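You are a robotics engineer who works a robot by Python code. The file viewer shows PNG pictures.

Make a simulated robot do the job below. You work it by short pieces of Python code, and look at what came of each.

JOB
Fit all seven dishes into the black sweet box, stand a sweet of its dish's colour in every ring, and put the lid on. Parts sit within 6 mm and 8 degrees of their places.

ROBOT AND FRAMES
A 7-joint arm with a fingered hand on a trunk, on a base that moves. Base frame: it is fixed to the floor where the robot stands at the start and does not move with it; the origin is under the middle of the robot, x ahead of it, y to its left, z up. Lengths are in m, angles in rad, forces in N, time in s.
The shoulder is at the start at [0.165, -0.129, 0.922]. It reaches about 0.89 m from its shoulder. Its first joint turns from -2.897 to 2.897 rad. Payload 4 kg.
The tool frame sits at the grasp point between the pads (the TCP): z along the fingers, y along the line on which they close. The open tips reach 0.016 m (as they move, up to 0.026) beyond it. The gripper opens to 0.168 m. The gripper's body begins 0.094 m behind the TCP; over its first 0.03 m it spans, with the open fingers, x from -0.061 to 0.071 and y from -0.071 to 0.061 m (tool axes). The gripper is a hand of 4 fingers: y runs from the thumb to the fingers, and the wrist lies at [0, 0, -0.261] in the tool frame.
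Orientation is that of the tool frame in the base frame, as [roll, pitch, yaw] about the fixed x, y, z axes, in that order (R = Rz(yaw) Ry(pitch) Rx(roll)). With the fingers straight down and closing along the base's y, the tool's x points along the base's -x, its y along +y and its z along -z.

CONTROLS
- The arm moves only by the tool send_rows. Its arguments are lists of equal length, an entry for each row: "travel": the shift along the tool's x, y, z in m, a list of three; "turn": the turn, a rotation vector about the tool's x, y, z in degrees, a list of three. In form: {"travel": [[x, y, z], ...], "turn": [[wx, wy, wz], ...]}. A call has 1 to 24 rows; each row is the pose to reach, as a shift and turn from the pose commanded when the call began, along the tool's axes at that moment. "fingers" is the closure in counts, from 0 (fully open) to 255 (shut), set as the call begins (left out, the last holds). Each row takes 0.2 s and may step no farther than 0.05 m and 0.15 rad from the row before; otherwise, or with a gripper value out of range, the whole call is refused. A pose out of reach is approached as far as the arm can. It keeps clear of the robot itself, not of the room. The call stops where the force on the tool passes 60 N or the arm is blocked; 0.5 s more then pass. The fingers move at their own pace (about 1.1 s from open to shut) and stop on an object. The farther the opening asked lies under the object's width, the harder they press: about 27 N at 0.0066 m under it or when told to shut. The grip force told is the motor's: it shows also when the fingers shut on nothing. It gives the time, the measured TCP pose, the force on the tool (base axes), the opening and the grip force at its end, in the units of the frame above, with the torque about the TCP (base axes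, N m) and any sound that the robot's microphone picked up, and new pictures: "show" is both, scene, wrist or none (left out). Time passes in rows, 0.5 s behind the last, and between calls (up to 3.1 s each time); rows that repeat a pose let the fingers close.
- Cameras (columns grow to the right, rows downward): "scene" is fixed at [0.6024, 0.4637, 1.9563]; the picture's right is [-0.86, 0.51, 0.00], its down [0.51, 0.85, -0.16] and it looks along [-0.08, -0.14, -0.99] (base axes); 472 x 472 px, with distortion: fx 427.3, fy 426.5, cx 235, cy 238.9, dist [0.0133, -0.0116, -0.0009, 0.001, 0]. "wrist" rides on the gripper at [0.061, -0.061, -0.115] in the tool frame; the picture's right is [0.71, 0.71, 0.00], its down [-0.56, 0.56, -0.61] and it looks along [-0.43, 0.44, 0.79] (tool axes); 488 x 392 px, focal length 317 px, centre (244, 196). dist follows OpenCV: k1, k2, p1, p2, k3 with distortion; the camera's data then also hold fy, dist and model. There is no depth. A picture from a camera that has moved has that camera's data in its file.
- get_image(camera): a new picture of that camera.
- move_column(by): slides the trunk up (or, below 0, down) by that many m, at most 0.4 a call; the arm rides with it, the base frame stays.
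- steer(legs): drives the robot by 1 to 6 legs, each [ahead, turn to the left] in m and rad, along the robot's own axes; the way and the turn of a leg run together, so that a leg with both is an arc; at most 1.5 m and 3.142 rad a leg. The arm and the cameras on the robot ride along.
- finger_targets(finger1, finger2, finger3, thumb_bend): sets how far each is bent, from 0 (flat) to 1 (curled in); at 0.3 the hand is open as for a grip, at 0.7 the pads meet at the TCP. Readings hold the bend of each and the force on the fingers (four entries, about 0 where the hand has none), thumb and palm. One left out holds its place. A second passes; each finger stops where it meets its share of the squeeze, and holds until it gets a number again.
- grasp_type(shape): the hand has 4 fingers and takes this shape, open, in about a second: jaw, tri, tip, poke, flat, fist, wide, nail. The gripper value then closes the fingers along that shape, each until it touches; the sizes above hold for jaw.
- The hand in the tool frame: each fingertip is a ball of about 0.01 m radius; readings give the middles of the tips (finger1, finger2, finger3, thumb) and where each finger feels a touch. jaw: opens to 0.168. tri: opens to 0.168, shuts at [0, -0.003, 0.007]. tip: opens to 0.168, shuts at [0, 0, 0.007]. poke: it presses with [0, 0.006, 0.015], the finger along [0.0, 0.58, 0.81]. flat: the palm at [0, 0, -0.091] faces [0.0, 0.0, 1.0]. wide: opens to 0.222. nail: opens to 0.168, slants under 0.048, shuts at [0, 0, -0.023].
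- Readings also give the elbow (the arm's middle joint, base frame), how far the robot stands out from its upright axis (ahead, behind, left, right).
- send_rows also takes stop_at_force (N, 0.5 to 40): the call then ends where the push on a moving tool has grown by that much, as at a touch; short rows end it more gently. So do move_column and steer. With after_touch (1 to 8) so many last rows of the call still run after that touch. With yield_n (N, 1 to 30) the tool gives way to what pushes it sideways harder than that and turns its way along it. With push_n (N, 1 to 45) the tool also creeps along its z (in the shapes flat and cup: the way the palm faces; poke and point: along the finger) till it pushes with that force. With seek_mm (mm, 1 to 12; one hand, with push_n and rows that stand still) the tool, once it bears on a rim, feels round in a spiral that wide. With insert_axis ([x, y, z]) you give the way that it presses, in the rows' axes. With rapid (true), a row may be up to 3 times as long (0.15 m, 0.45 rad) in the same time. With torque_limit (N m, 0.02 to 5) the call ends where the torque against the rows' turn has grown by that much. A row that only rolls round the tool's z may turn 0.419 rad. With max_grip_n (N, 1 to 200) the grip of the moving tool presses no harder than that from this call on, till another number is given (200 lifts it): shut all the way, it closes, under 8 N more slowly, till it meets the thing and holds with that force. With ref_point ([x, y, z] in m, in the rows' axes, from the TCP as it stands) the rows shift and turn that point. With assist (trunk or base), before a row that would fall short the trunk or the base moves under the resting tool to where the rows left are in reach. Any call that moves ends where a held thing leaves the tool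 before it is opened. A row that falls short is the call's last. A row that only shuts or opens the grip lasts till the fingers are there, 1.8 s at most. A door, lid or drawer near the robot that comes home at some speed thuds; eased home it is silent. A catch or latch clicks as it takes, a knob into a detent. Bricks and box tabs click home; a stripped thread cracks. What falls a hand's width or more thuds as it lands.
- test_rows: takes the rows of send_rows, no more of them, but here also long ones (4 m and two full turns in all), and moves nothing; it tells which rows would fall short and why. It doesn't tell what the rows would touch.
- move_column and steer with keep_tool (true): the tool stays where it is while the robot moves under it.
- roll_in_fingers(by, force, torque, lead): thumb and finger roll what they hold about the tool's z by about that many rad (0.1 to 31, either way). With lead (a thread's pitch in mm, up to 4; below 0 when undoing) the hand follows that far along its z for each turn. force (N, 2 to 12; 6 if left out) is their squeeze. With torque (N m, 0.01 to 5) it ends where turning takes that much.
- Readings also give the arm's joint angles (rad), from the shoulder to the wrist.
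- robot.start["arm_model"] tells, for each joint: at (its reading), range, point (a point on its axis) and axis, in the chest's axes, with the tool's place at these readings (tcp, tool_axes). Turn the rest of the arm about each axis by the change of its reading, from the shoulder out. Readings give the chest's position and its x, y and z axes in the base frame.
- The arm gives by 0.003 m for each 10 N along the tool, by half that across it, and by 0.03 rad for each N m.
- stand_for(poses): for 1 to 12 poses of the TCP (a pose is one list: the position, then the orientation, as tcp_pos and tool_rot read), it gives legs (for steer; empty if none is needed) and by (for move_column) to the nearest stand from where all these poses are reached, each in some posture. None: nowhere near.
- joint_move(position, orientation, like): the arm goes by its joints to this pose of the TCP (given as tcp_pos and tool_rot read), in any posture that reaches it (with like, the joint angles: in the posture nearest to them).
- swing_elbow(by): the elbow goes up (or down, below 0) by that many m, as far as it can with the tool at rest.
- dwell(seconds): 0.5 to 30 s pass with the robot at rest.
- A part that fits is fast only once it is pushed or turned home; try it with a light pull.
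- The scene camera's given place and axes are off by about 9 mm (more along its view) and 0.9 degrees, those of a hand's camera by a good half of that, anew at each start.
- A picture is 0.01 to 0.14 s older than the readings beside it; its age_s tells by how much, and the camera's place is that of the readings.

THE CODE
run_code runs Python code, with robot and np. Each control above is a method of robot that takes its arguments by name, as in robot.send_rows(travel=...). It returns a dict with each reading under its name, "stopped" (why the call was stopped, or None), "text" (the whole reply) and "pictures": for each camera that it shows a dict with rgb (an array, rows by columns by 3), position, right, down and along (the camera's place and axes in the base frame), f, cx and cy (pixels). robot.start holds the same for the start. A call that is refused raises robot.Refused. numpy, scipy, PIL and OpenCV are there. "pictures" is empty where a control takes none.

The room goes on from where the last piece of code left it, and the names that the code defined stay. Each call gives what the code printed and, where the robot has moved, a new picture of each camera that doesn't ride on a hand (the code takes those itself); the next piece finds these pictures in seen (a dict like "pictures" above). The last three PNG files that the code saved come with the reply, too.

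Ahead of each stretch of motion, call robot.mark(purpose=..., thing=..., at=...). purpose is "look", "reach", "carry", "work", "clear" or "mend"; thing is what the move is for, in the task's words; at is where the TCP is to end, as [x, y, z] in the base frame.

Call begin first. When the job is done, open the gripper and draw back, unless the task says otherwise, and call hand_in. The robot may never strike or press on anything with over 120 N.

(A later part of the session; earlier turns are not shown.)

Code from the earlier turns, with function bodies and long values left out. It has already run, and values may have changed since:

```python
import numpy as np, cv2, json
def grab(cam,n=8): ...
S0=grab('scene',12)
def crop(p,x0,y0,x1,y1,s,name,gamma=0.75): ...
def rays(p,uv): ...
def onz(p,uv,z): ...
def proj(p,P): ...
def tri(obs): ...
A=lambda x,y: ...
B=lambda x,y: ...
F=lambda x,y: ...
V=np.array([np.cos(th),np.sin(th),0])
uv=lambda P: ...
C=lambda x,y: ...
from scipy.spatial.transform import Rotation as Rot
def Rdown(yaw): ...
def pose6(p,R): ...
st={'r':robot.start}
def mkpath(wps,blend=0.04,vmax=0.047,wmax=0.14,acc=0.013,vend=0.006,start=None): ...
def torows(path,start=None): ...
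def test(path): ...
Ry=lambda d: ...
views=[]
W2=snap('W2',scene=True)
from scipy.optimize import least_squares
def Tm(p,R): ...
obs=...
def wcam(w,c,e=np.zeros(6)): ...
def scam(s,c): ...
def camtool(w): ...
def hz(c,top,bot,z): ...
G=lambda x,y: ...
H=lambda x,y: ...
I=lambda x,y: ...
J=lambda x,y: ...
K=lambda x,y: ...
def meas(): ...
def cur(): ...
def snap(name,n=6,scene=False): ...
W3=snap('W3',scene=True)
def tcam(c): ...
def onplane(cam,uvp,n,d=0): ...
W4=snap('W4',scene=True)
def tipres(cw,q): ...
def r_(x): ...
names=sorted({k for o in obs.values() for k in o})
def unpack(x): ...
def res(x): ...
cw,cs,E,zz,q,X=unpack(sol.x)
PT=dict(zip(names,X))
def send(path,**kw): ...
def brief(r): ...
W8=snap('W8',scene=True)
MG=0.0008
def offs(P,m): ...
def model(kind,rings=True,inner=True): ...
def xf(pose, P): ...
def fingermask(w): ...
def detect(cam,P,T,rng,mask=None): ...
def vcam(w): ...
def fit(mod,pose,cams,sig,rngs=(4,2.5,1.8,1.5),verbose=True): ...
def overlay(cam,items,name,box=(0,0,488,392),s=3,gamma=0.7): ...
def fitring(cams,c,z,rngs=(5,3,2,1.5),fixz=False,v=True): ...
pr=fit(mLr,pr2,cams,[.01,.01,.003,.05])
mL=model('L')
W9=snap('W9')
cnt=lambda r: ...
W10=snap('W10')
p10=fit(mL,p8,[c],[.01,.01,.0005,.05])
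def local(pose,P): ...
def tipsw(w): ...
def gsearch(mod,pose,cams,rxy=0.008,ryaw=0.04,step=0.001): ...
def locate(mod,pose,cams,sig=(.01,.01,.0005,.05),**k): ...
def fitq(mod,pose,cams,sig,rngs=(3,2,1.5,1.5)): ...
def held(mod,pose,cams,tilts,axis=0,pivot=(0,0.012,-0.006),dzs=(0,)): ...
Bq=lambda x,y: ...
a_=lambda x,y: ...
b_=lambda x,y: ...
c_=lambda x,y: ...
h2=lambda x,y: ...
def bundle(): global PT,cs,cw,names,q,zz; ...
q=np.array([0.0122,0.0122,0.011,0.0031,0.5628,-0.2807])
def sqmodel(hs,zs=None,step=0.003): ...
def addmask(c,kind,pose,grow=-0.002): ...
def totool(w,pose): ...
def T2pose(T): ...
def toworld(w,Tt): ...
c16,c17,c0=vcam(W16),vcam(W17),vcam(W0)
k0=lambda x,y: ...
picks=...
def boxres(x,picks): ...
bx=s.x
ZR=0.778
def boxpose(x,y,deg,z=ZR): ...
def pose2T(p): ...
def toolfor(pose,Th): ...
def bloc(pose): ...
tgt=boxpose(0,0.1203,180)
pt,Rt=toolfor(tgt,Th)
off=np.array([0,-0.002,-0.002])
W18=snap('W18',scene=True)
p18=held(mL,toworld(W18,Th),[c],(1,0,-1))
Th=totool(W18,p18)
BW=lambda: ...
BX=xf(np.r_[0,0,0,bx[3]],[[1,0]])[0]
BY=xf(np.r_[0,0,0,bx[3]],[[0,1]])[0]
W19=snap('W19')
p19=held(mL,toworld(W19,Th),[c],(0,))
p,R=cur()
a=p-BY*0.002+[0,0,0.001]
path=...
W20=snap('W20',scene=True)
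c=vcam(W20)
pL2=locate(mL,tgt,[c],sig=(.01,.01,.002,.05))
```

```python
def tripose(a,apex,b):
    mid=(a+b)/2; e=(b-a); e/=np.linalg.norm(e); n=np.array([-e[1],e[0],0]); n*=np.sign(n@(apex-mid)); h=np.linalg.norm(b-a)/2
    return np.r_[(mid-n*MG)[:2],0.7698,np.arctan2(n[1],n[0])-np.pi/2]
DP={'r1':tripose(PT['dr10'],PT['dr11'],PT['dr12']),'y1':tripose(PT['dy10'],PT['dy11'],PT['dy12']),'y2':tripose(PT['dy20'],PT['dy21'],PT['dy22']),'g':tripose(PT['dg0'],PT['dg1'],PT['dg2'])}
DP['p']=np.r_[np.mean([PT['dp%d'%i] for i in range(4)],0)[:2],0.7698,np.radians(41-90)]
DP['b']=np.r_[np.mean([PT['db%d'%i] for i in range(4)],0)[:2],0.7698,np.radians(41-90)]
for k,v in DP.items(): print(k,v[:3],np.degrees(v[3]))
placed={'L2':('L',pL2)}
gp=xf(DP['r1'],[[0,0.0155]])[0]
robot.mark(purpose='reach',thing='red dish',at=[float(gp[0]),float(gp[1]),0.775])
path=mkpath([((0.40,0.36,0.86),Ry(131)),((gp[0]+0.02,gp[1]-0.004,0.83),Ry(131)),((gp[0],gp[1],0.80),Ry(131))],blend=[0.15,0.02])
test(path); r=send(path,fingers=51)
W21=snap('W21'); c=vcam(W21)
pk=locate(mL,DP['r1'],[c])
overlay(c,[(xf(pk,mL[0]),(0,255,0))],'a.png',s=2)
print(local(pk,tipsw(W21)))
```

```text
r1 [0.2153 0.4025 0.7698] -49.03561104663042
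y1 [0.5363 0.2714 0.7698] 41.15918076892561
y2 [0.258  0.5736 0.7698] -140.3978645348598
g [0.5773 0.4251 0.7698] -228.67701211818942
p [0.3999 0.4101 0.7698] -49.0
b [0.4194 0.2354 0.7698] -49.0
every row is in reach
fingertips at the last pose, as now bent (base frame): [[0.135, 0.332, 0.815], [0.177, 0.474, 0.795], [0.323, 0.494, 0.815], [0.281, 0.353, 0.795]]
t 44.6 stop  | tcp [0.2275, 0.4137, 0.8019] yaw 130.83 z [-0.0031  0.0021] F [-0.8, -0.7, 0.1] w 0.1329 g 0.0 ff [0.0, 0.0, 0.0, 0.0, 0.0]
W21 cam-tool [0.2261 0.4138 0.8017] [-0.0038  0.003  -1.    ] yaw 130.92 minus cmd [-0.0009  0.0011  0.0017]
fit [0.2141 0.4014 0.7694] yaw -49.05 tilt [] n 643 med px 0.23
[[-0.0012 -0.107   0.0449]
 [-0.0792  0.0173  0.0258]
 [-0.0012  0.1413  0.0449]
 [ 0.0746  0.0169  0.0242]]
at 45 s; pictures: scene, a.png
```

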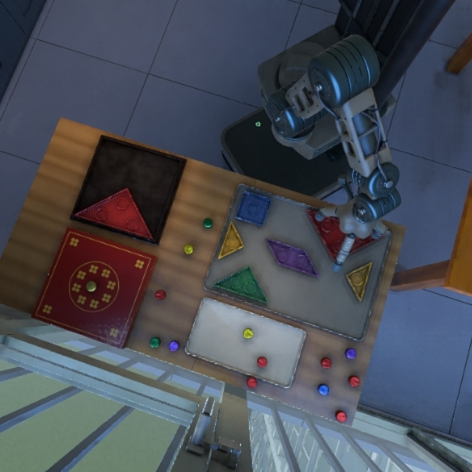

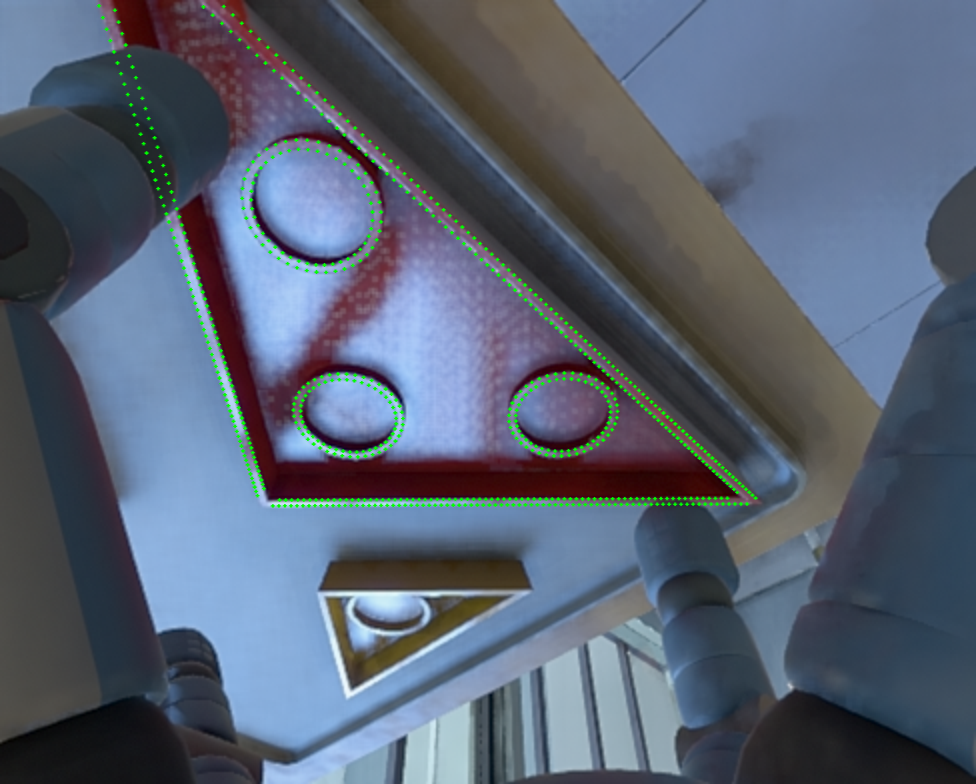

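```python
def est(w): return (w['tp']+w['rp'])/2, Rot.from_matrix([w['tR'],w['rR']]).mean().as_matrix()
def servo(w,pt,Rt,rot=0.7):
    """commanded pose that should put the real tool at (pt,Rt), given what view w read"""
    pe,Re=est(w); pc,Rc=w['cmd']; dr=Rot.from_matrix(Rc@Re.T).as_rotvec()*rot
    return pt+(pc-pe),Rot.from_rotvec(dr).as_matrix()@Rt
def relocate(w,pose):
    """pose fitted with the picture's pose data -> with the averaged tool pose"""
    pe,Re=est(w); return T2pose(Tm(pe,Re)@totool(w,pose))
def dip(w,pose,lxy,yaw,z=0.7755):
    g=xf(relocate(w,pose)[:4],[lxy])[0]; g[2]=z
    pc,Rc=servo(w,g,Ry(yaw)); p0,R0=cur(); H=p0[2]-pc[2]
    fr=[0.2,0.45,0.68,0.84,0.94,1.0]
    path=[(np.r_[p0[:2]+(pc-p0)[:2]*min(1,(i+1)/2),p0[2]-H*f],Rc) for i,f in enumerate(fr)]
    return send(path,stop_at_force=3)
r=dip(W21,pk,(0,0.0145),np.degrees(pk[3])+180)
W22=snap('W22'); c=vcam(W22)
pk=locate(mL,pk,[c]); print(local(pk,tipsw(W22)))
```

```text
t 46.2 stop  | tcp [0.2283, 0.4107, 0.7751] yaw 130.83 z [-0.0039  0.0014] F [-0.4, -0.8, -0.2] w 0.1329 g 0.0 ff [0.0, 0.1, 0.0, 0.0, 0.0]
W22 cam-tool [0.2282 0.4099 0.7753] [-0.0039  0.0022 -1.    ] yaw 130.84 minus cmd [0.0022 0.     0.0016]
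fit [0.2161 0.4006 0.7706] yaw -49.11 tilt [] n 482 med px 0.27
[[ 0.0011 -0.1089  0.0174]
 [-0.0769  0.0153 -0.0018]
 [ 0.0012  0.1394  0.0173]
 [ 0.0769  0.0149 -0.0033]]
at 46 s; pictures: scene
```

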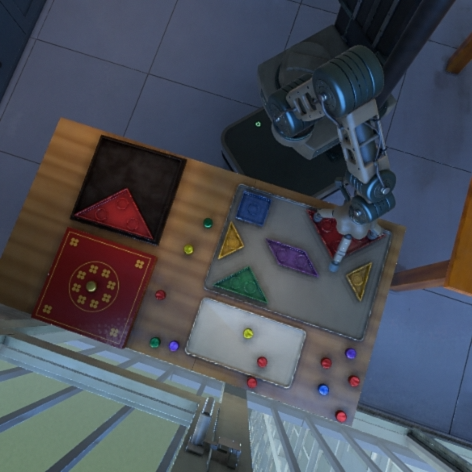

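```python
p,R=cur()
r=send([(p+[0,0,0.0007],R)]*3,fingers=12)
print(r['fingertips'])
if min(r['finger forces'][1],r['finger forces'][4])>2.5 and r['gripper_force']<1:
    robot.mark(purpose='carry',thing='red dish',at=[0.626,0.08,0.784])
    p,R=cur(); r=send([(p+[0,0,d],R) for d in (0.003,0.009,0.018,0.028,0.035)])
    W23=snap('W23'); c=vcam(W23)
    g0=toworld(W23,totool(W22,pk)); g0[:3]=xf(g0,[[0,0.004]])[0]
    ph=held(mL,g0,[c],(2,0,-2,-4)); Th=totool(W23,ph); print(Th,local(ph,tipsw(W23)))
    overlay(c,[(xf(ph,mL[0]),(0,255,0))],'a.png',s=2)
```

```text
t 47.7 stop  | tcp [0.2297, 0.4112, 0.7766] yaw 130.94 z [-0.0052  0.0029] F [-0.3, -0.7, 1.1] w 0.161 g 7.5 ff [0.0, 3.4, 0.0, 0.1, 3.9]
   mean force [-0.49, -0.19, 1.5]
   touch [None, [-0.0021, 0.0939, 0.0124], None, [-0.0012, -0.0941, 0.0119]]
[[0.1241, -0.0003, -0.0125], [0.0003, 0.0878, 0.0081], [-0.1242, -0.0002, -0.0128], [-0.001, -0.088, 0.0073]]
at 48 s; pictures: scene
```

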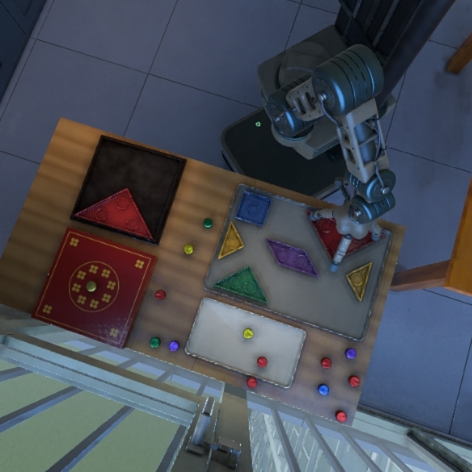

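```python
robot.mark(purpose='carry',thing='red dish',at=[0.626,0.08,0.784])
p,R=cur(); r=send([(p+[0,0,d],R) for d in (0.002,0.006,0.012,0.018)])
W23=snap('W23'); c=vcam(W23)
g0=toworld(W23,totool(W22,pk)); g0[:3]=xf(g0,[[0,0.004]])[0]
ph=held(mL,g0,[c],(2,0,-2,-4,-7)); Th=totool(W23,ph); print(Th,local(ph,tipsw(W23)))
overlay(c,[(xf(ph,mL[0]),(0,255,0))],'a.png',s=2)
```

```text
t 49.1 stop stopped in row 4: the held thing left the tool; the commanded pose is now the measured one | tcp [0.2288, 0.4114, 0.7879] yaw 130.94 z [-0.0052  0.0029] F [0.1, -0.4, -0.7] w 0.1598 g 0.0 ff [0.0, 0.0, 0.0, 0.0, 0.0]
W23 cam-tool [0.229  0.41   0.7892] [-0.0048  0.0027 -1.    ] yaw 130.92 minus cmd [ 0.0002 -0.0014  0.0013]
held [0.2186 0.3995 0.78  ] yaw -47.22 tilt [-1.19  4.63] scores [198, 185, 163, 152, 123]
[[-0.0315 -0.9993 -0.0215  0.0146]
 [-0.9966  0.0331 -0.0748 -0.0012]
 [ 0.0755  0.0191 -0.997   0.0091]
 [ 0.      0.      0.      1.    ]] [[-0.0043 -0.1093  0.0218]
 [-0.0896  0.0175  0.0031]
 [ 0.0039  0.1382  0.0209]
 [ 0.0886  0.0117  0.001 ]]
at 49 s; pictures: scene, a.png
```

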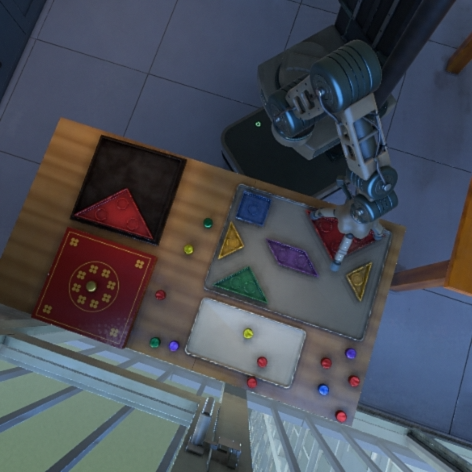

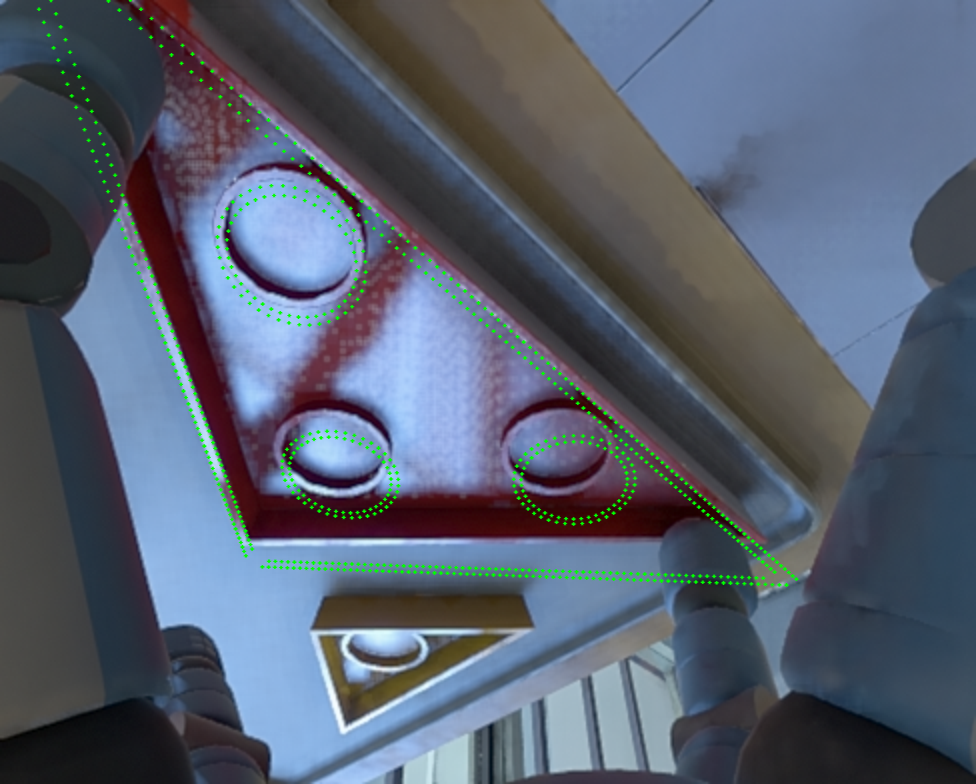

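```python
pk=locate(mL,pk,[c],sig=(.01,.01,.001,.05)); print(local(pk,tipsw(W23)))
st['cmd']=est(W23); W23['cmd']=st['cmd']
g=xf(relocate(W23,pk)[:4],[[0,0.0128]])[0]
robot.mark(purpose='mend',thing='red dish',at=[float(g[0]),float(g[1]),0.775])
p,R=cur(); Rt=Ry(np.degrees(pk[3])+180)
r=send([(np.r_[g[:2],z],Rt) for z in (0.788,0.785,0.781,0.778,0.776,0.775)],fingers=34,stop_at_force=3)
W24=snap('W24'); c=vcam(W24)
pk=locate(mL,pk,[c],sig=(.01,.01,.001,.05)); print(local(pk,tipsw(W24)))
```

```text
fit [0.2197 0.3996 0.7712] yaw -49.11 tilt [] n 575 med px 0.24
[[-0.0014 -0.1103  0.0307]
 [-0.0907  0.0136  0.012 ]
 [-0.0013  0.1374  0.0298]
 [ 0.0876  0.0137  0.0099]]
t 50.7 stop  | tcp [0.2281, 0.4084, 0.7751] yaw 130.89 z [ 0.0031 -0.0021] F [-1.0, -0.1, 0.5] w 0.1461 g 0.1 ff [0.0, 0.1, 0.1, 0.0, 0.0]
W24 cam-tool [0.227  0.4092 0.7737] [ 0.0039 -0.0027 -1.    ] yaw 130.93 minus cmd [-0.0024  0.0005 -0.0013]
fit [0.2165 0.4003 0.7695] yaw -49.00 tilt [] n 478 med px 0.26
[[ 0.0003 -0.1104  0.0166]
 [-0.0817  0.0141 -0.003 ]
 [ 0.0002  0.1389  0.0173]
 [ 0.0826  0.0134 -0.0022]]
at 51 s; pictures: scene
```

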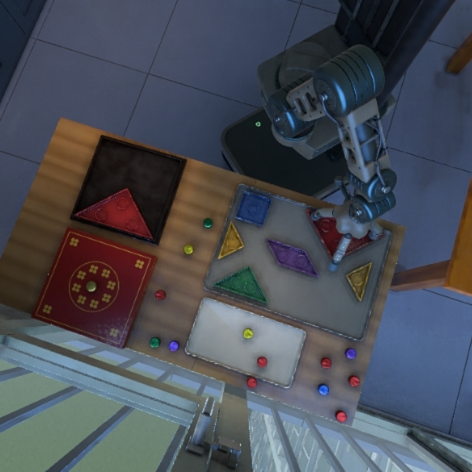

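```python
p,R=cur()
r=send([(p+[0,0,0.0007]-V*0.0015,R)]*3,fingers=5)
print(r['fingertips'])
W25=snap('W25'); c=vcam(W25)
pk=locate(mL,np.r_[pk[:4],0,0],[c],sig=(.01,.01,.001,.05,.03,.03)); print(local(pk,tipsw(W25)))
overlay(c,[(xf(pk,mL[0]),(0,255,0))],'a.png',s=2)
```

```text
t 51.8 stop  | tcp [0.228, 0.4079, 0.7761] yaw 130.94 z [0.0026 0.0001] F [0.2, 0.6, 1.1] w 0.1639 g 0.0 ff [0.0, 6.4, 0.0, 0.0, 6.4]
   mean force [0.11, 0.44, 0.84]
   touch [None, [-0.0016, 0.0929, 0.013], None, [-0.001, -0.0953, 0.0122]]
[[0.1241, -0.0003, -0.0125], [0.0008, 0.0869, 0.0082], [-0.1252, 0.0001, -0.013], [-0.0001, -0.0882, 0.0082]]
W25 cam-tool [0.2266 0.4068 0.7754] [ 0.001   0.0001 -1.    ] yaw 130.88 minus cmd [-0.0016 -0.001  -0.0003]
fit [0.2185 0.3977 0.7691] yaw -48.92 tilt [0.27 0.36] n 500 med px 0.24
[[-0.0017 -0.1121  0.0187]
 [-0.0885  0.0115 -0.002 ]
 [-0.0012  0.1372  0.0194]
 [ 0.0866  0.0118 -0.0019]]
at 52 s; pictures: scene, a.png
```

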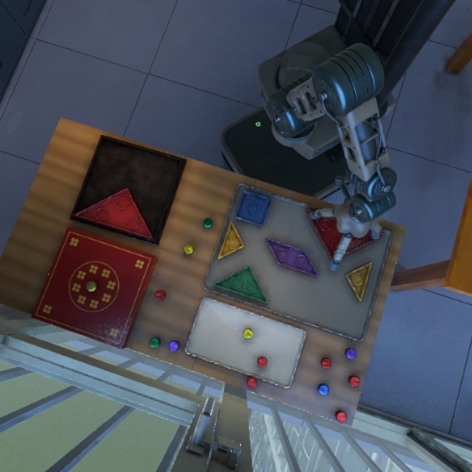

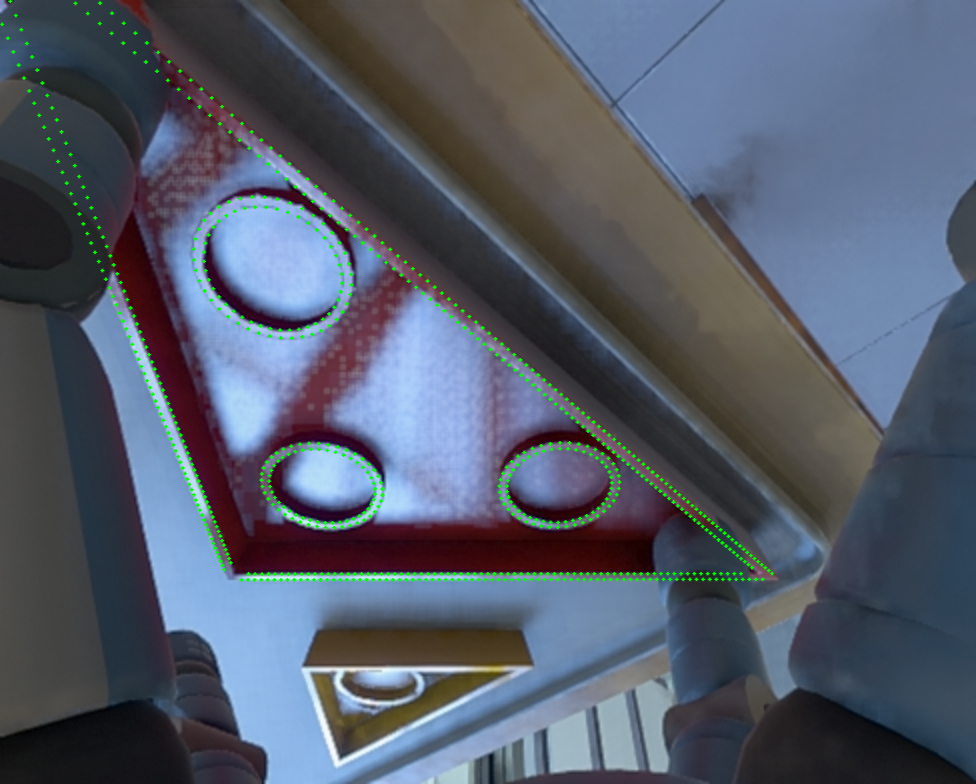

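```python
print('leg foot',uv(onz(c,h2(700,198),0.0)))
robot.mark(purpose='carry',thing='red dish',at=[0.626,0.08,0.784])
p,R=cur(); r=send([(p+[0,0,d],R) for d in (0.002,0.006,0.012,0.018)])
print(r['fingertips'])
W26=snap('W26'); c=vcam(W26)
g0=toworld(W26,totool(W25,pk))
ph=held(mL,g0,[c],(2,0,-2,-4,-7)); Th=totool(W26,ph); print(Th,local(ph,tipsw(W26)))
overlay(c,[(xf(ph,mL[0]),(0,255,0))],'a.png',s=2)
```

```text
leg foot [0.549 0.397]
t 53.1 stop  | tcp [0.227, 0.4079, 0.7939] yaw 130.83 z [ 0.0031 -0.0021] F [-0.2, 1.3, -2.2] w 0.1639 g 0.0 ff [0.0, 12.8, 0.0, 0.0, 12.8]
   touch [None, [-0.0011, 0.0939, 0.0121], None, [-0.001, -0.0951, 0.0123]]
[[0.1241, -0.0003, -0.0125], [0.0004, 0.0891, 0.008], [-0.1252, 0.0001, -0.013], [-0.0008, -0.0906, 0.0076]]
W26 cam-tool [0.2259 0.4076 0.7937] [-0.0003 -0.0008 -1.    ] yaw 130.95 minus cmd [-0.0023 -0.0001 -0.    ]
held [0.2181 0.3994 0.7868] yaw -48.82 tilt [0.81 0.48] scores [361, 361, 280, 266, 240]
[[-0.0039 -0.9999  0.0149  0.0113]
 [-1.      0.0038 -0.0088 -0.0011]
 [ 0.0088 -0.015  -0.9998  0.0069]
 [ 0.      0.      0.      1.    ]] [[-0.0012 -0.1128  0.0195]
 [-0.0901  0.0112 -0.0012]
 [-0.0007  0.1365  0.0198]
 [ 0.0896  0.0117 -0.0007]]
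at 53 s; pictures: scene, a.png
```

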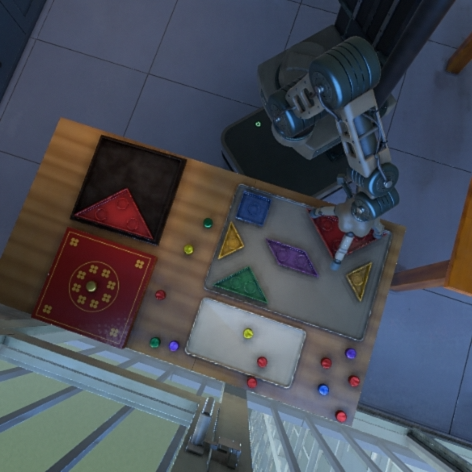

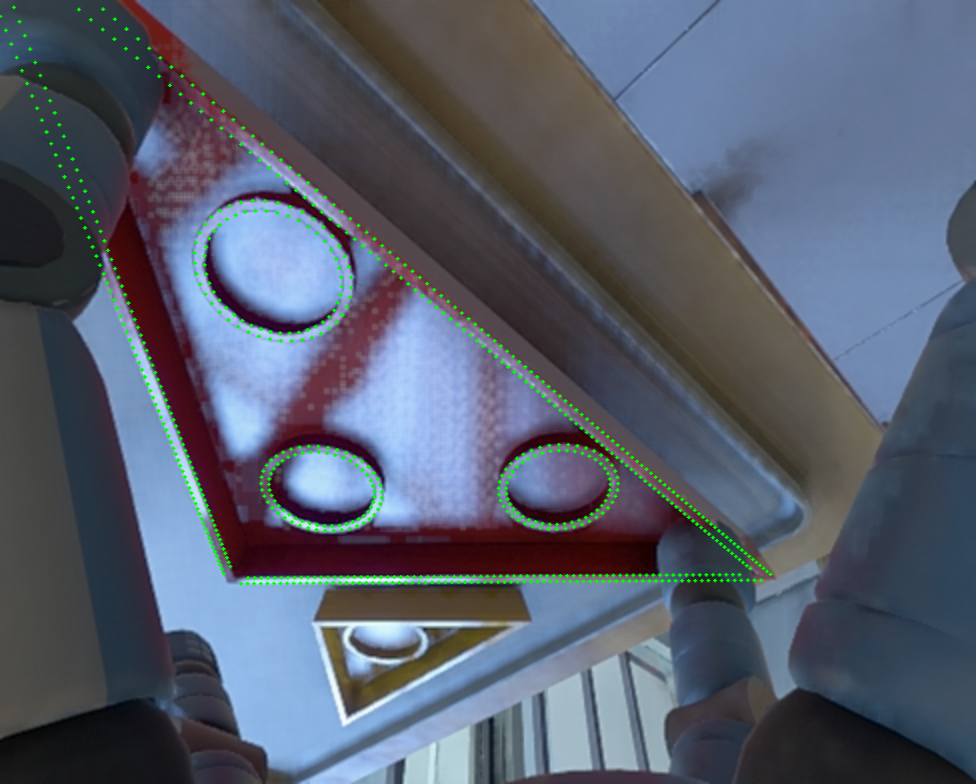

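```python
ZR=0.7782
def carry(tgt,Th,via=(),zc=0.84,hov=0.023,level=False):
    pt,Rt=toolfor(tgt,Th); p,R=cur(); ph_=pt+[0,0,hov]+np.array([0,0.0015,0.001])
    pts=[p+[0,0,zc-p[2]]+np.r_[(np.r_[via[0],0] if via else ph_)[:2]-p[:2],0]*0.06]+[np.r_[v,zc] for v in via]+[np.r_[ph_[:2]+(p[:2]-ph_[:2])*0.02,zc]]
    L=np.r_[0,np.cumsum([np.linalg.norm(pts[i+1]-pts[i]) for i in range(len(pts)-1)])]; rv=Rot.from_matrix(Rt@R.T).as_rotvec()
    wps=[(q_,Rot.from_rotvec(rv*l/L[-1]).as_matrix()@R) for q_,l in zip(pts,L)]+[(ph_,Rt)]
    path=mkpath(wps,blend=[0.025]+[0.12]*len(via)+[0.02],vmax=0.045,acc=0.009,vend=0.004)
    t=robot.test_rows(**torows(path[-24:]))['text'] if len(path)<=24 else 'long'
    print(len(path),t[:200]); assert t.startswith('every'); return send(path)
def showbox(c,items,name='a.png',**k):
    overlay(c,[(BW(),(255,255,0))]+[(xf(p,model(kd)[0]),(0,255,255)) for kd,p in placed.values()]+items,name,gamma=0.55,**k)
tgt=boxpose(-0.1205,0,-90)
r=carry(tgt,Th,via=[(0.40,0.35)])
W27=snap('W27',scene=True); c=vcam(W27)
ph=held(mL,toworld(W27,Th),[c],(1,0,-1)); Th=totool(W27,ph); print(bloc(ph),bloc(relocate(W27,ph)))
showbox(c,[(xf(ph,mL[0]),(0,255,0))])
```

```text
18 every row is in reach
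fingertips at the last pose, as now bent (base frame): [[0.543, 0.174, 0.823], [0.692, 0.141, 0.8], [0.71, -0.011, 0.82], [0.559, 0.021, 0.802]]
t 57.2 stop  | tcp [0.6267, 0.0822, 0.8078] yaw 42.47 z [-0.0128  0.0072] F [0.1, 0.1, -2.2] w 0.1647 g 0.0 ff [0.0, 26.9, 0.0, 0.0, 25.4]
   touch [None, [-0.0017, 0.0969, 0.0128], None, [-0.0009, -0.0964, 0.0118]]
W27 cam-tool [0.6274 0.084  0.8083] [-0.0117  0.0086 -0.9999] yaw 42.42 minus cmd [ 0.0006  0.0022 -0.0004]
held [0.6198 0.0927 0.8008] yaw -137.53 tilt [ 2.84 -0.29] scores [197, 191, 179]
[-122.9    4.3   26.5  -89.9    2.8   -0.3] [-122.5    3.4   26.2  -89.9    2.8   -0.3]
at 57 s; pictures: scene, a.png
```

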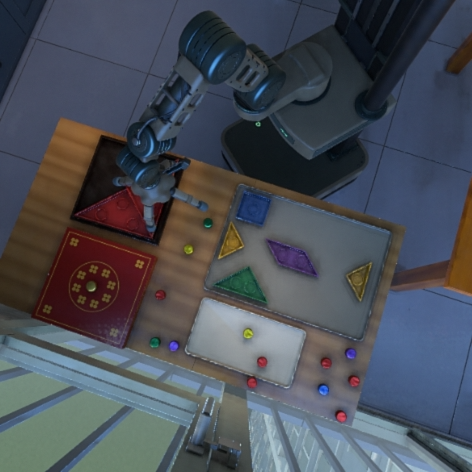

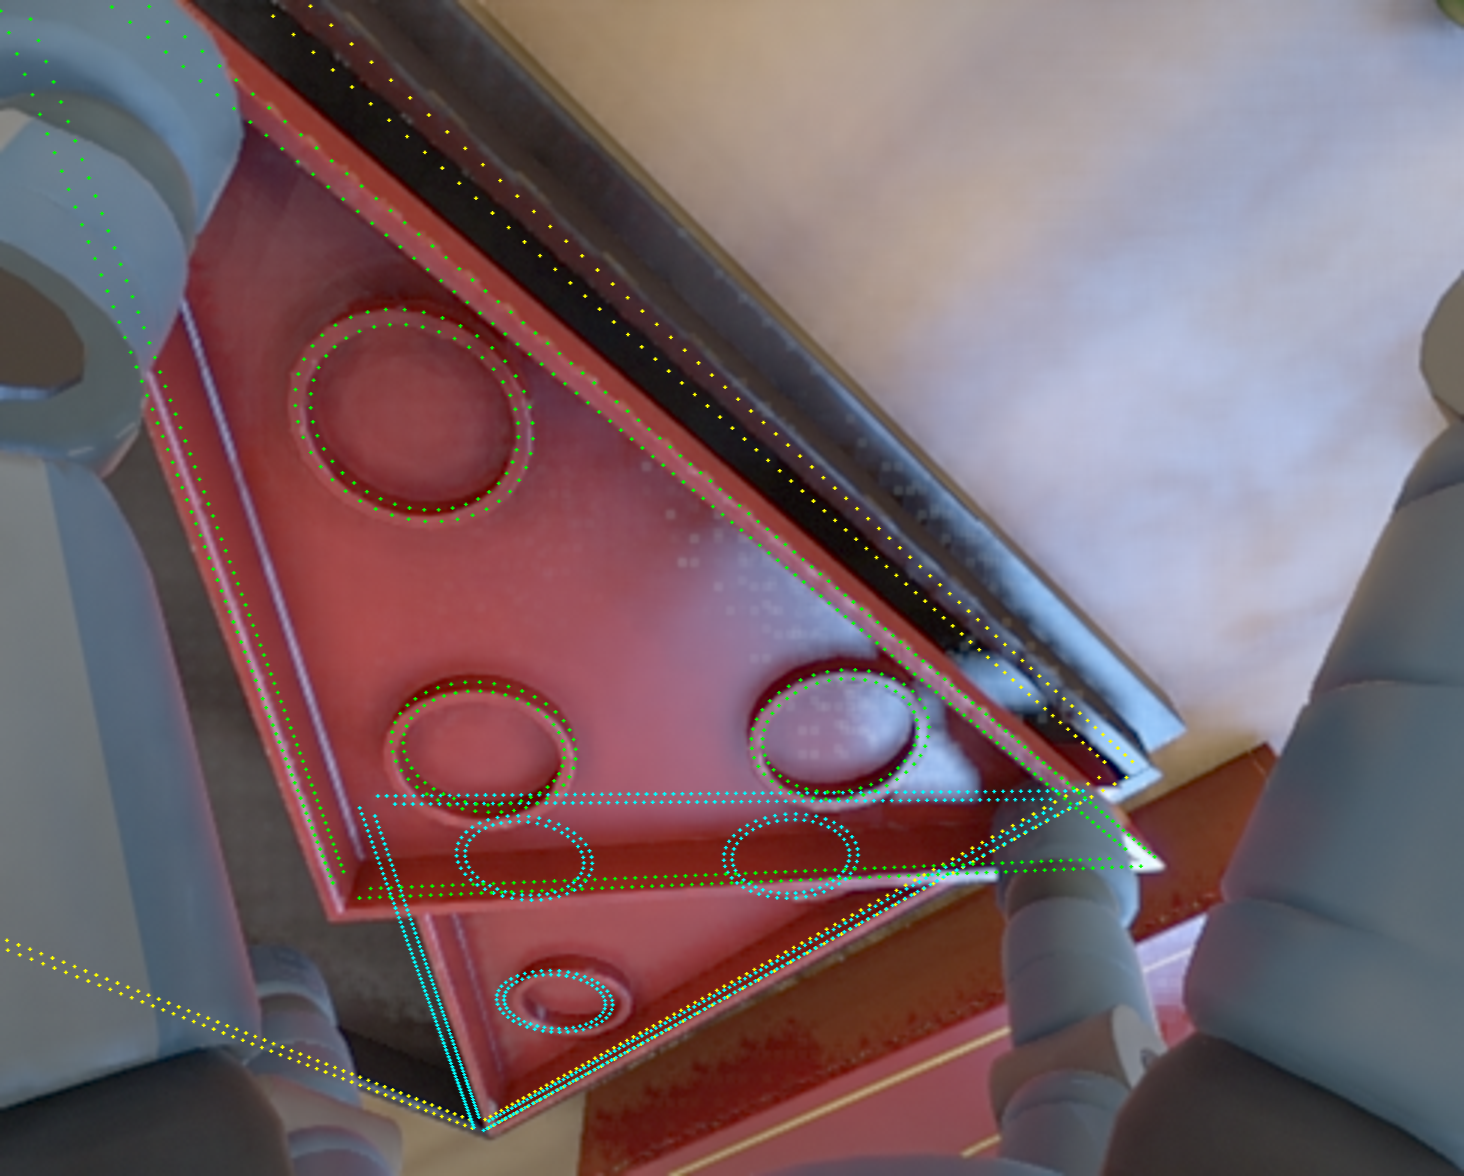

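```python
crop(W27,340,215,440,300,12,'a.png',0.55); crop(W27,120,300,240,392,10,'b.png',0.5); crop(W20,190,215,280,300,12,'c.png',0.55)
```

```text
at 57 s; pictures: a.png, b.png, c.png
```

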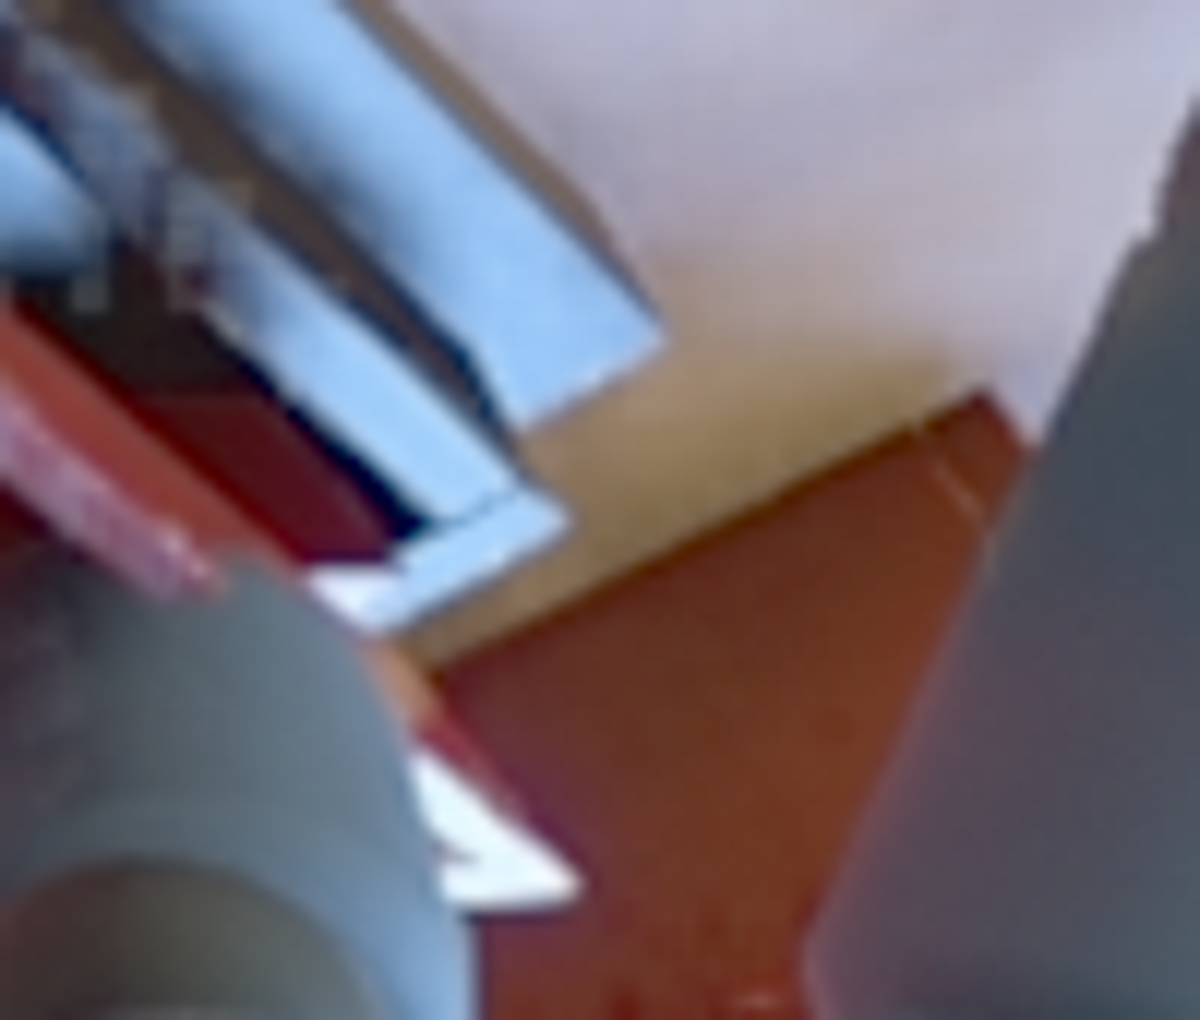

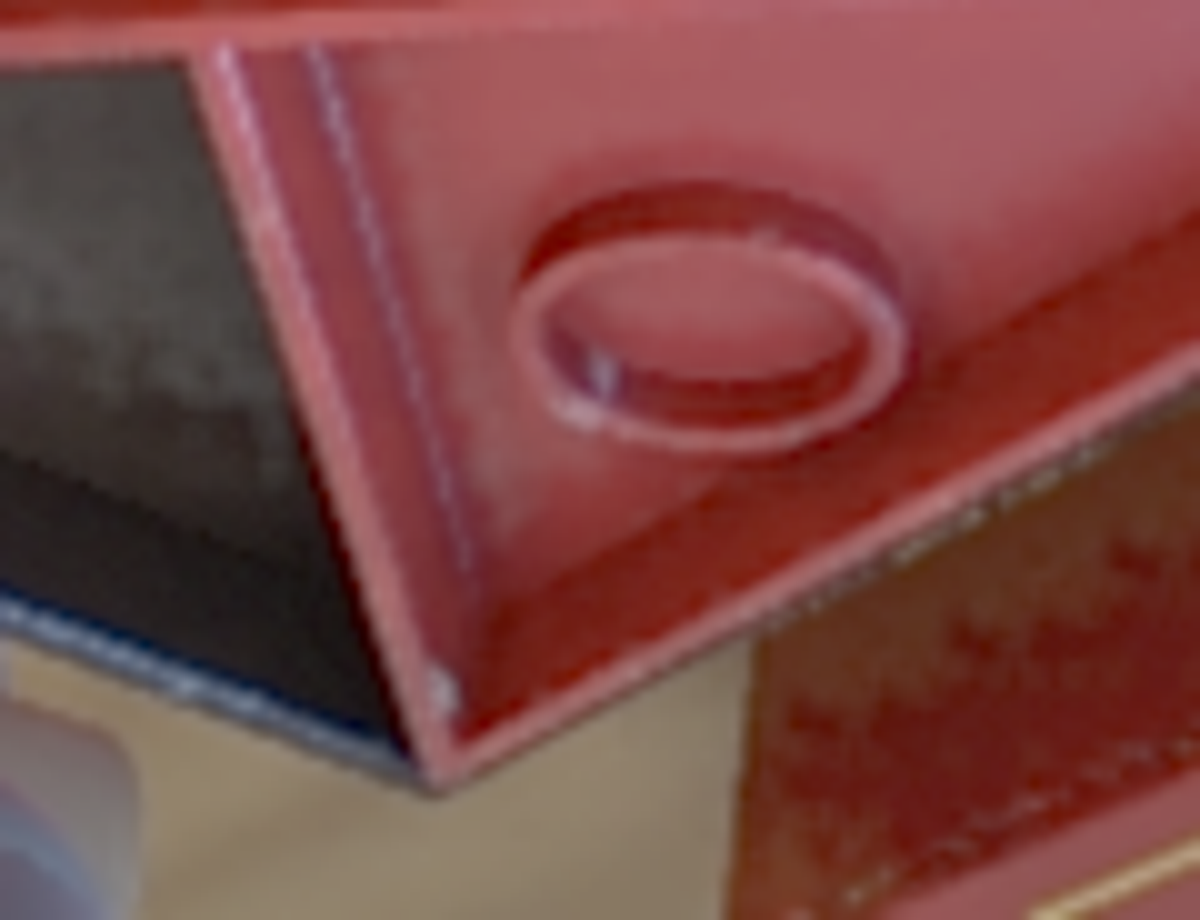

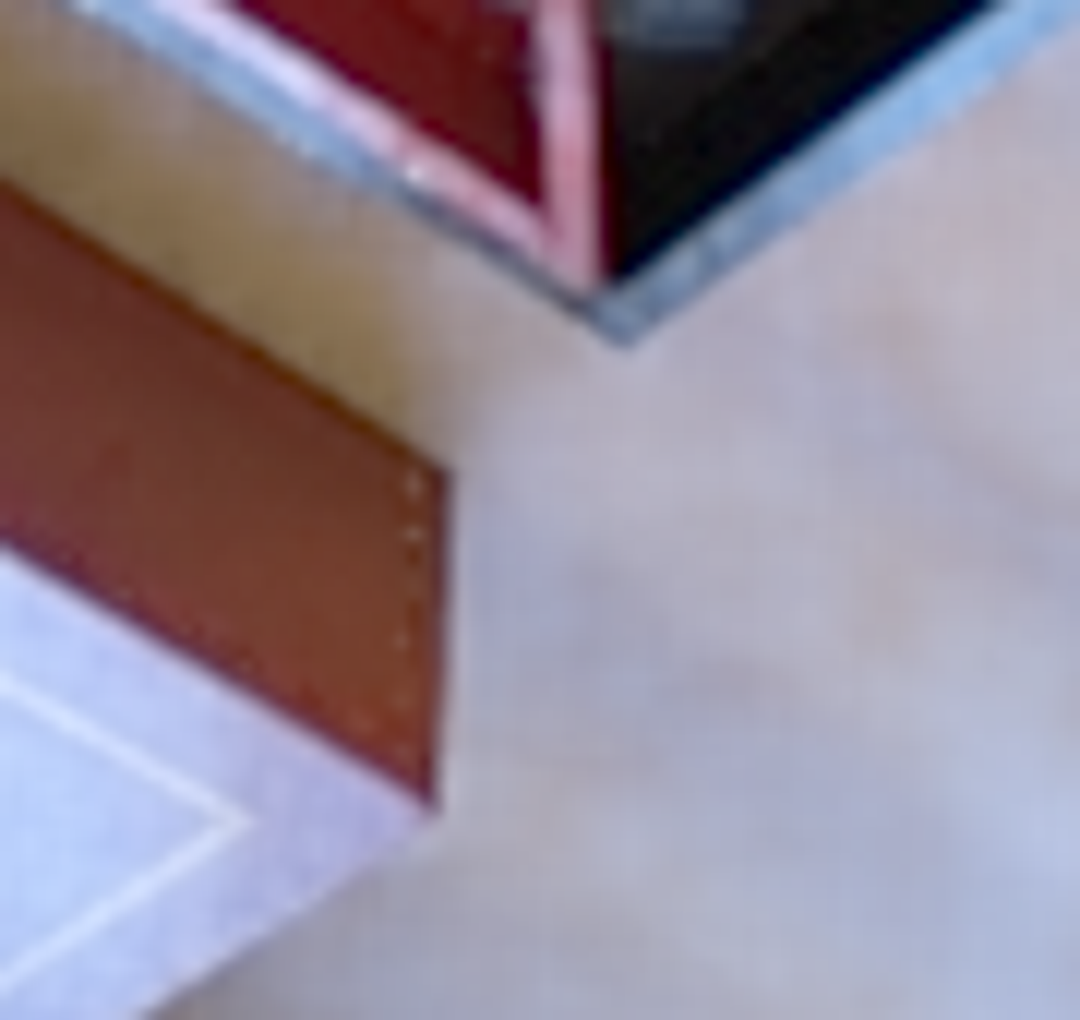

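```python
VW={w['name']:w for w in views}
for w in views:
    w['cp'],w['cR']=camtool(w); w['tp']=(w['cp']+w['rp'])/2; w['tR']=Rot.from_matrix([w['cR'],w['rR']]).mean().as_matrix(); w.pop('E',None)
def est(w): 
    E=w.get('E',np.zeros(6)); return w['tp']+E[:3],Rot.from_rotvec(E[3:]).as_matrix()@w['tR']
def snap(name,n=6,scene=False):
    w=grab('wrist',n); r=st['r']
    w['rp'],w['rR']=meas(); w['cp'],w['cR']=camtool(w); w['tp']=(w['cp']+w['rp'])/2; w['tR']=Rot.from_matrix([w['cR'],w['rR']]).mean().as_matrix()
    w['name']=name; w['tips']=np.array(r['fingertips']); w['cmd']=st['cmd']
    if scene: w['scene']=grab('scene',6)
    views.append(w); VW[name]=w; print(name,w['tp'],'minus cmd',w['tp']-st['cmd'][0]); return w
ka=lambda x,y:(340+x/12,215+y/12); kb=lambda x,y:(120+x/10,300+y/10); kc=lambda x,y:(190+x/12,215+y/12)
for v in obs: obs[v].pop('bFLi',None)
obs['W20']={'lNL':kc(440,815),'lNLb':kc(453,470),'sy1':F(941,846),'sr1':F(601,973),'sg2':F(474,1101),'sp1':F(574,1133)}
obs['W17']['lNLb']=F(749,869); obs['W0']['lNLb']=Bq(622,958); obs['W16']['lNLb']=F(571,876)
obs['W27']={'lNLb':ka(985,385)}
obs['W21']={'dy21':h2(319,592),'dy20':h2(532,592),'dy22':h2(347,697)}
PT['lNLb']=PT['lNL']-[0,0,0.034]
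nm={id(c17):'W17',id(c16):'W16',id(c0):'W0'}
bp=[(nm[id(p[0])],)+p[1:] for p in picks]
bp+=[('W20',3,0,[kc(612,285),kc(1000,3)]),('W20',3,1,[kc(628,350),kc(1075,22),F(1460,186)]),('W20',2,1,[kc(622,350),kc(80,8),F(200,390)]),
('W27',3,0,[ka(435,522),ka(215,322)]),('W27',3,1,[ka(572,520),ka(340,300),F(600,255),F(345,15)]),('W27',2,1,[ka(572,522),ka(400,632),kb(440,798)]),('W27',2,0,[ka(435,522)]),('W27',1,0,[kb(5,592),kb(400,752)]),('W27',1,1,[kb(5,630),kb(432,798)])]
c=vcam(W27); addmask(c,'L',ph); W27['extra']=c['mask']
def edges(w,kind,pose,rng=1.8,mod=None):
    c=vcam(w)
    if 'extra' in w: c['mask']=c['mask']|w['extra']
    P,T,_=mod or model(kind); q_,n,ok=detect(c,xf(pose,P),xf(pose,P+T)-xf(pose,P),rng,c['mask']); k=np.where(ok)[0][::3]; return (w['name'],P[k],q_[k],n[k])
pa=locate(mL,pL2,[c],sig=(.01,.01,.001,.05)); pb=locate(mL,pL2,[vcam(W20)],sig=(.01,.01,.001,.05))
EO={'L2':[edges(W27,'L',pa),edges(W20,'L',pb)],'r2':[edges(w,'L',fit(mL,pr,[vcam(w)],[.01,.01,.002,.05],verbose=False)) for w in (W2,W3,W4)],
    'r2b':[edges(w,'L',locate(mL,p10,[vcam(w)])) for w in (W8,W9,W10)]}
OP={'L2':pL2,'r2':pr,'r2b':p10}
def bundle():
    global cw,cs,zz,q,PT,names,bx
    vn=sorted(({k for k in obs if k!='S'}|{b[0] for b in bp}|{e[0] for v in EO.values() for e in v})); NV=len(vn); names=sorted({k for o in obs.values() for k in o}); on=list(EO)
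    cut=np.cumsum([6,6,6*NV,4,6,6,4*len(on)])
    def unpack(x):
        a=np.split(x,cut); return a[0],a[1],a[2].reshape(NV,6),a[3],a[4],a[5],a[6].reshape(-1,4),a[7].reshape(-1,3)
    cache={}
    def res(x):
        cw,cs,E,zz,q,bx,O,X=unpack(x); r=[cw[:3]/0.005,cw[3:]/0.006,cs[:3]/0.008,cs[3:]/0.01,(E[:,:3]/0.0005).ravel(),(E[:,3:]/0.0012).ravel()]
        C_={v:wcam(VW[v],cw,e) for v,e in zip(vn,E)}; C_['S']=scam(S0,cs)
        for v,o in obs.items():
            idx=[names.index(k) for k in o]
            sg=np.array([ (0.3 if k[0] in 'stk' else 0.8) if v=='S' else 0.5 for k in o])[:,None]
            r.append(((proj(C_[v],X[idx])-np.array(list(o.values())))/sg).ravel())
        r.append([(P[2]-zz['dstq'.index(n[0])])/0.0003 for n,P in zip(names,X) if n[0] in 'dstq'])
        r.append(boxres(bx,[(C_[b[0]],)+b[1:] for b in bp])/0.5)
        for k,o in zip(on,O):
            for v,P,q_,n in EO[k]: r.append(((proj(C_[v],xf(o,P))-q_)*n).sum(1)/1.2)
        key=np.r_[cw,q].tobytes()
        if key not in cache: cache[key]=tipres(cw,q)*0.5
        r.append(cache[key]); r.append([(q[2]-0.0095)/0.003,q[3]/0.002])
        return np.concatenate(r)
    sol=least_squares(res,np.r_[cw,cs,np.array([VW[v].get('E',np.zeros(6)) for v in vn]).ravel(),zz,q,bx,np.array([OP[k][:4] for k in on]).ravel(),np.array([PT[n] for n in names]).ravel()],loss='soft_l1',x_scale=0.001,max_nfev=12)
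    cw,cs,E,zz,q,bx,O,X=unpack(sol.x);print('cw',cw,'\ncs',cs,'\n',{v:(e*1000).round(1).tolist() for v,e in zip(vn,E)},zz,np.sqrt(np.mean(sol.fun**2)),'\nbx',bx,np.degrees(bx[3])+90)
    PT.update(dict(zip(names,X))); OP.update(dict(zip(on,O)))
    for v,e in zip(vn,E): VW[v]['E']=e
bundle(); print(OP,bloc(OP['L2']))
placed['L2']=('L',OP['L2'])
c=vcam(W27); ph=held(mL,ph,[c],(3,5,7),dzs=(0,0.001)); Th=totool(W27,ph); print(bloc(ph),Th)
showbox(c,[(xf(ph,mL[0]),(0,255,0))])
```

```text
fit [0.7872 0.0839 0.7796] yaw 132.52 tilt [] n 378 med px 0.28
fit [0.7896 0.0799 0.7793] yaw 132.43 tilt [] n 516 med px 0.23
fit [0.446  0.5952 0.7696] yaw -229.02 tilt [] n 416 med px 0.23
fit [0.4461 0.5951 0.7694] yaw -229.13 tilt [] n 686 med px 0.24
fit [0.447  0.594  0.7701] yaw -228.97 tilt [] n 669 med px 0.31
cw [ 0.0047  0.0007  0.005   0.0012  0.0051 -0.0015] 
cs [ 0.0061 -0.0061  0.0027 -0.0024 -0.0017  0.0041] 
 {'W0': [-0.7, -0.1, 0.4, 0.3, -0.0, 0.4], 'W1': [0.0, -0.2, 0.1, -0.4, -0.5, 0.4], 'W10': [-0.5, 0.5, -0.7, -0.4, 0.3, -0.5], 'W15': [-0.0, -0.1, -0.0, -0.1, 0.1, -0.0], 'W16': [0.8, 0.2, -0.1, -0.0, -0.4, 0.2], 'W17': [-0.1, 0.4, 0.7, 0.1, 0.4, -0.5], 'W2': [-0.2, 0.4, 0.1, -0.0, -0.1, 0.0], 'W20': [-0.5, 0.4, -0.5, 0.1, 0.3, 0.1], 'W21': [-0.2, 0.2, 0.8, 0.3, -0.1, 0.0], 'W27': [-0.1, -2.5, -0.3, 0.1, 0.3, -0.7], 'W3': [0.0, -0.9, -0.4, -0.1, 0.1, 0.1], 'W4': [-0.1, -0.0, 0.8, 0.1, 0.0, -0.0], 'W8': [0.4, -0.6, -0.2, -0.0, 0.1, 0.2], 'W9': [0.2, -0.6, 0.0, -0.1, -0.0, 0.7]} [0.7696 0.7695 0.7733 0.7606] 0.5061126781485318 
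bx [ 0.6998 -0.0004  0.7753 -0.83    0.1202  0.0051] 42.443670232497816
{'L2': array([0.7891, 0.0809, 0.7782, 2.3119]), 'r2': array([ 0.4338,  0.5922,  0.7702, -3.9974]), 'r2b': array([ 0.4466,  0.5948,  0.7693, -3.9974])} [   0.3  120.7    2.9 -180. ]
held [0.6195 0.0891 0.8004] yaw -137.54 tilt [ 5.25 -0.27] scores [390, 389, 302, 302, 296]
[-120.2    1.2   25.1  -90.     5.2   -0.3] [[-0.0007 -0.9944  0.1058  0.0112]
 [-1.      0.0008  0.0009  0.0003]
 [-0.0009 -0.1058 -0.9944  0.0075]
 [ 0.      0.      0.      1.    ]]
at 57 s; pictures: a.png
```

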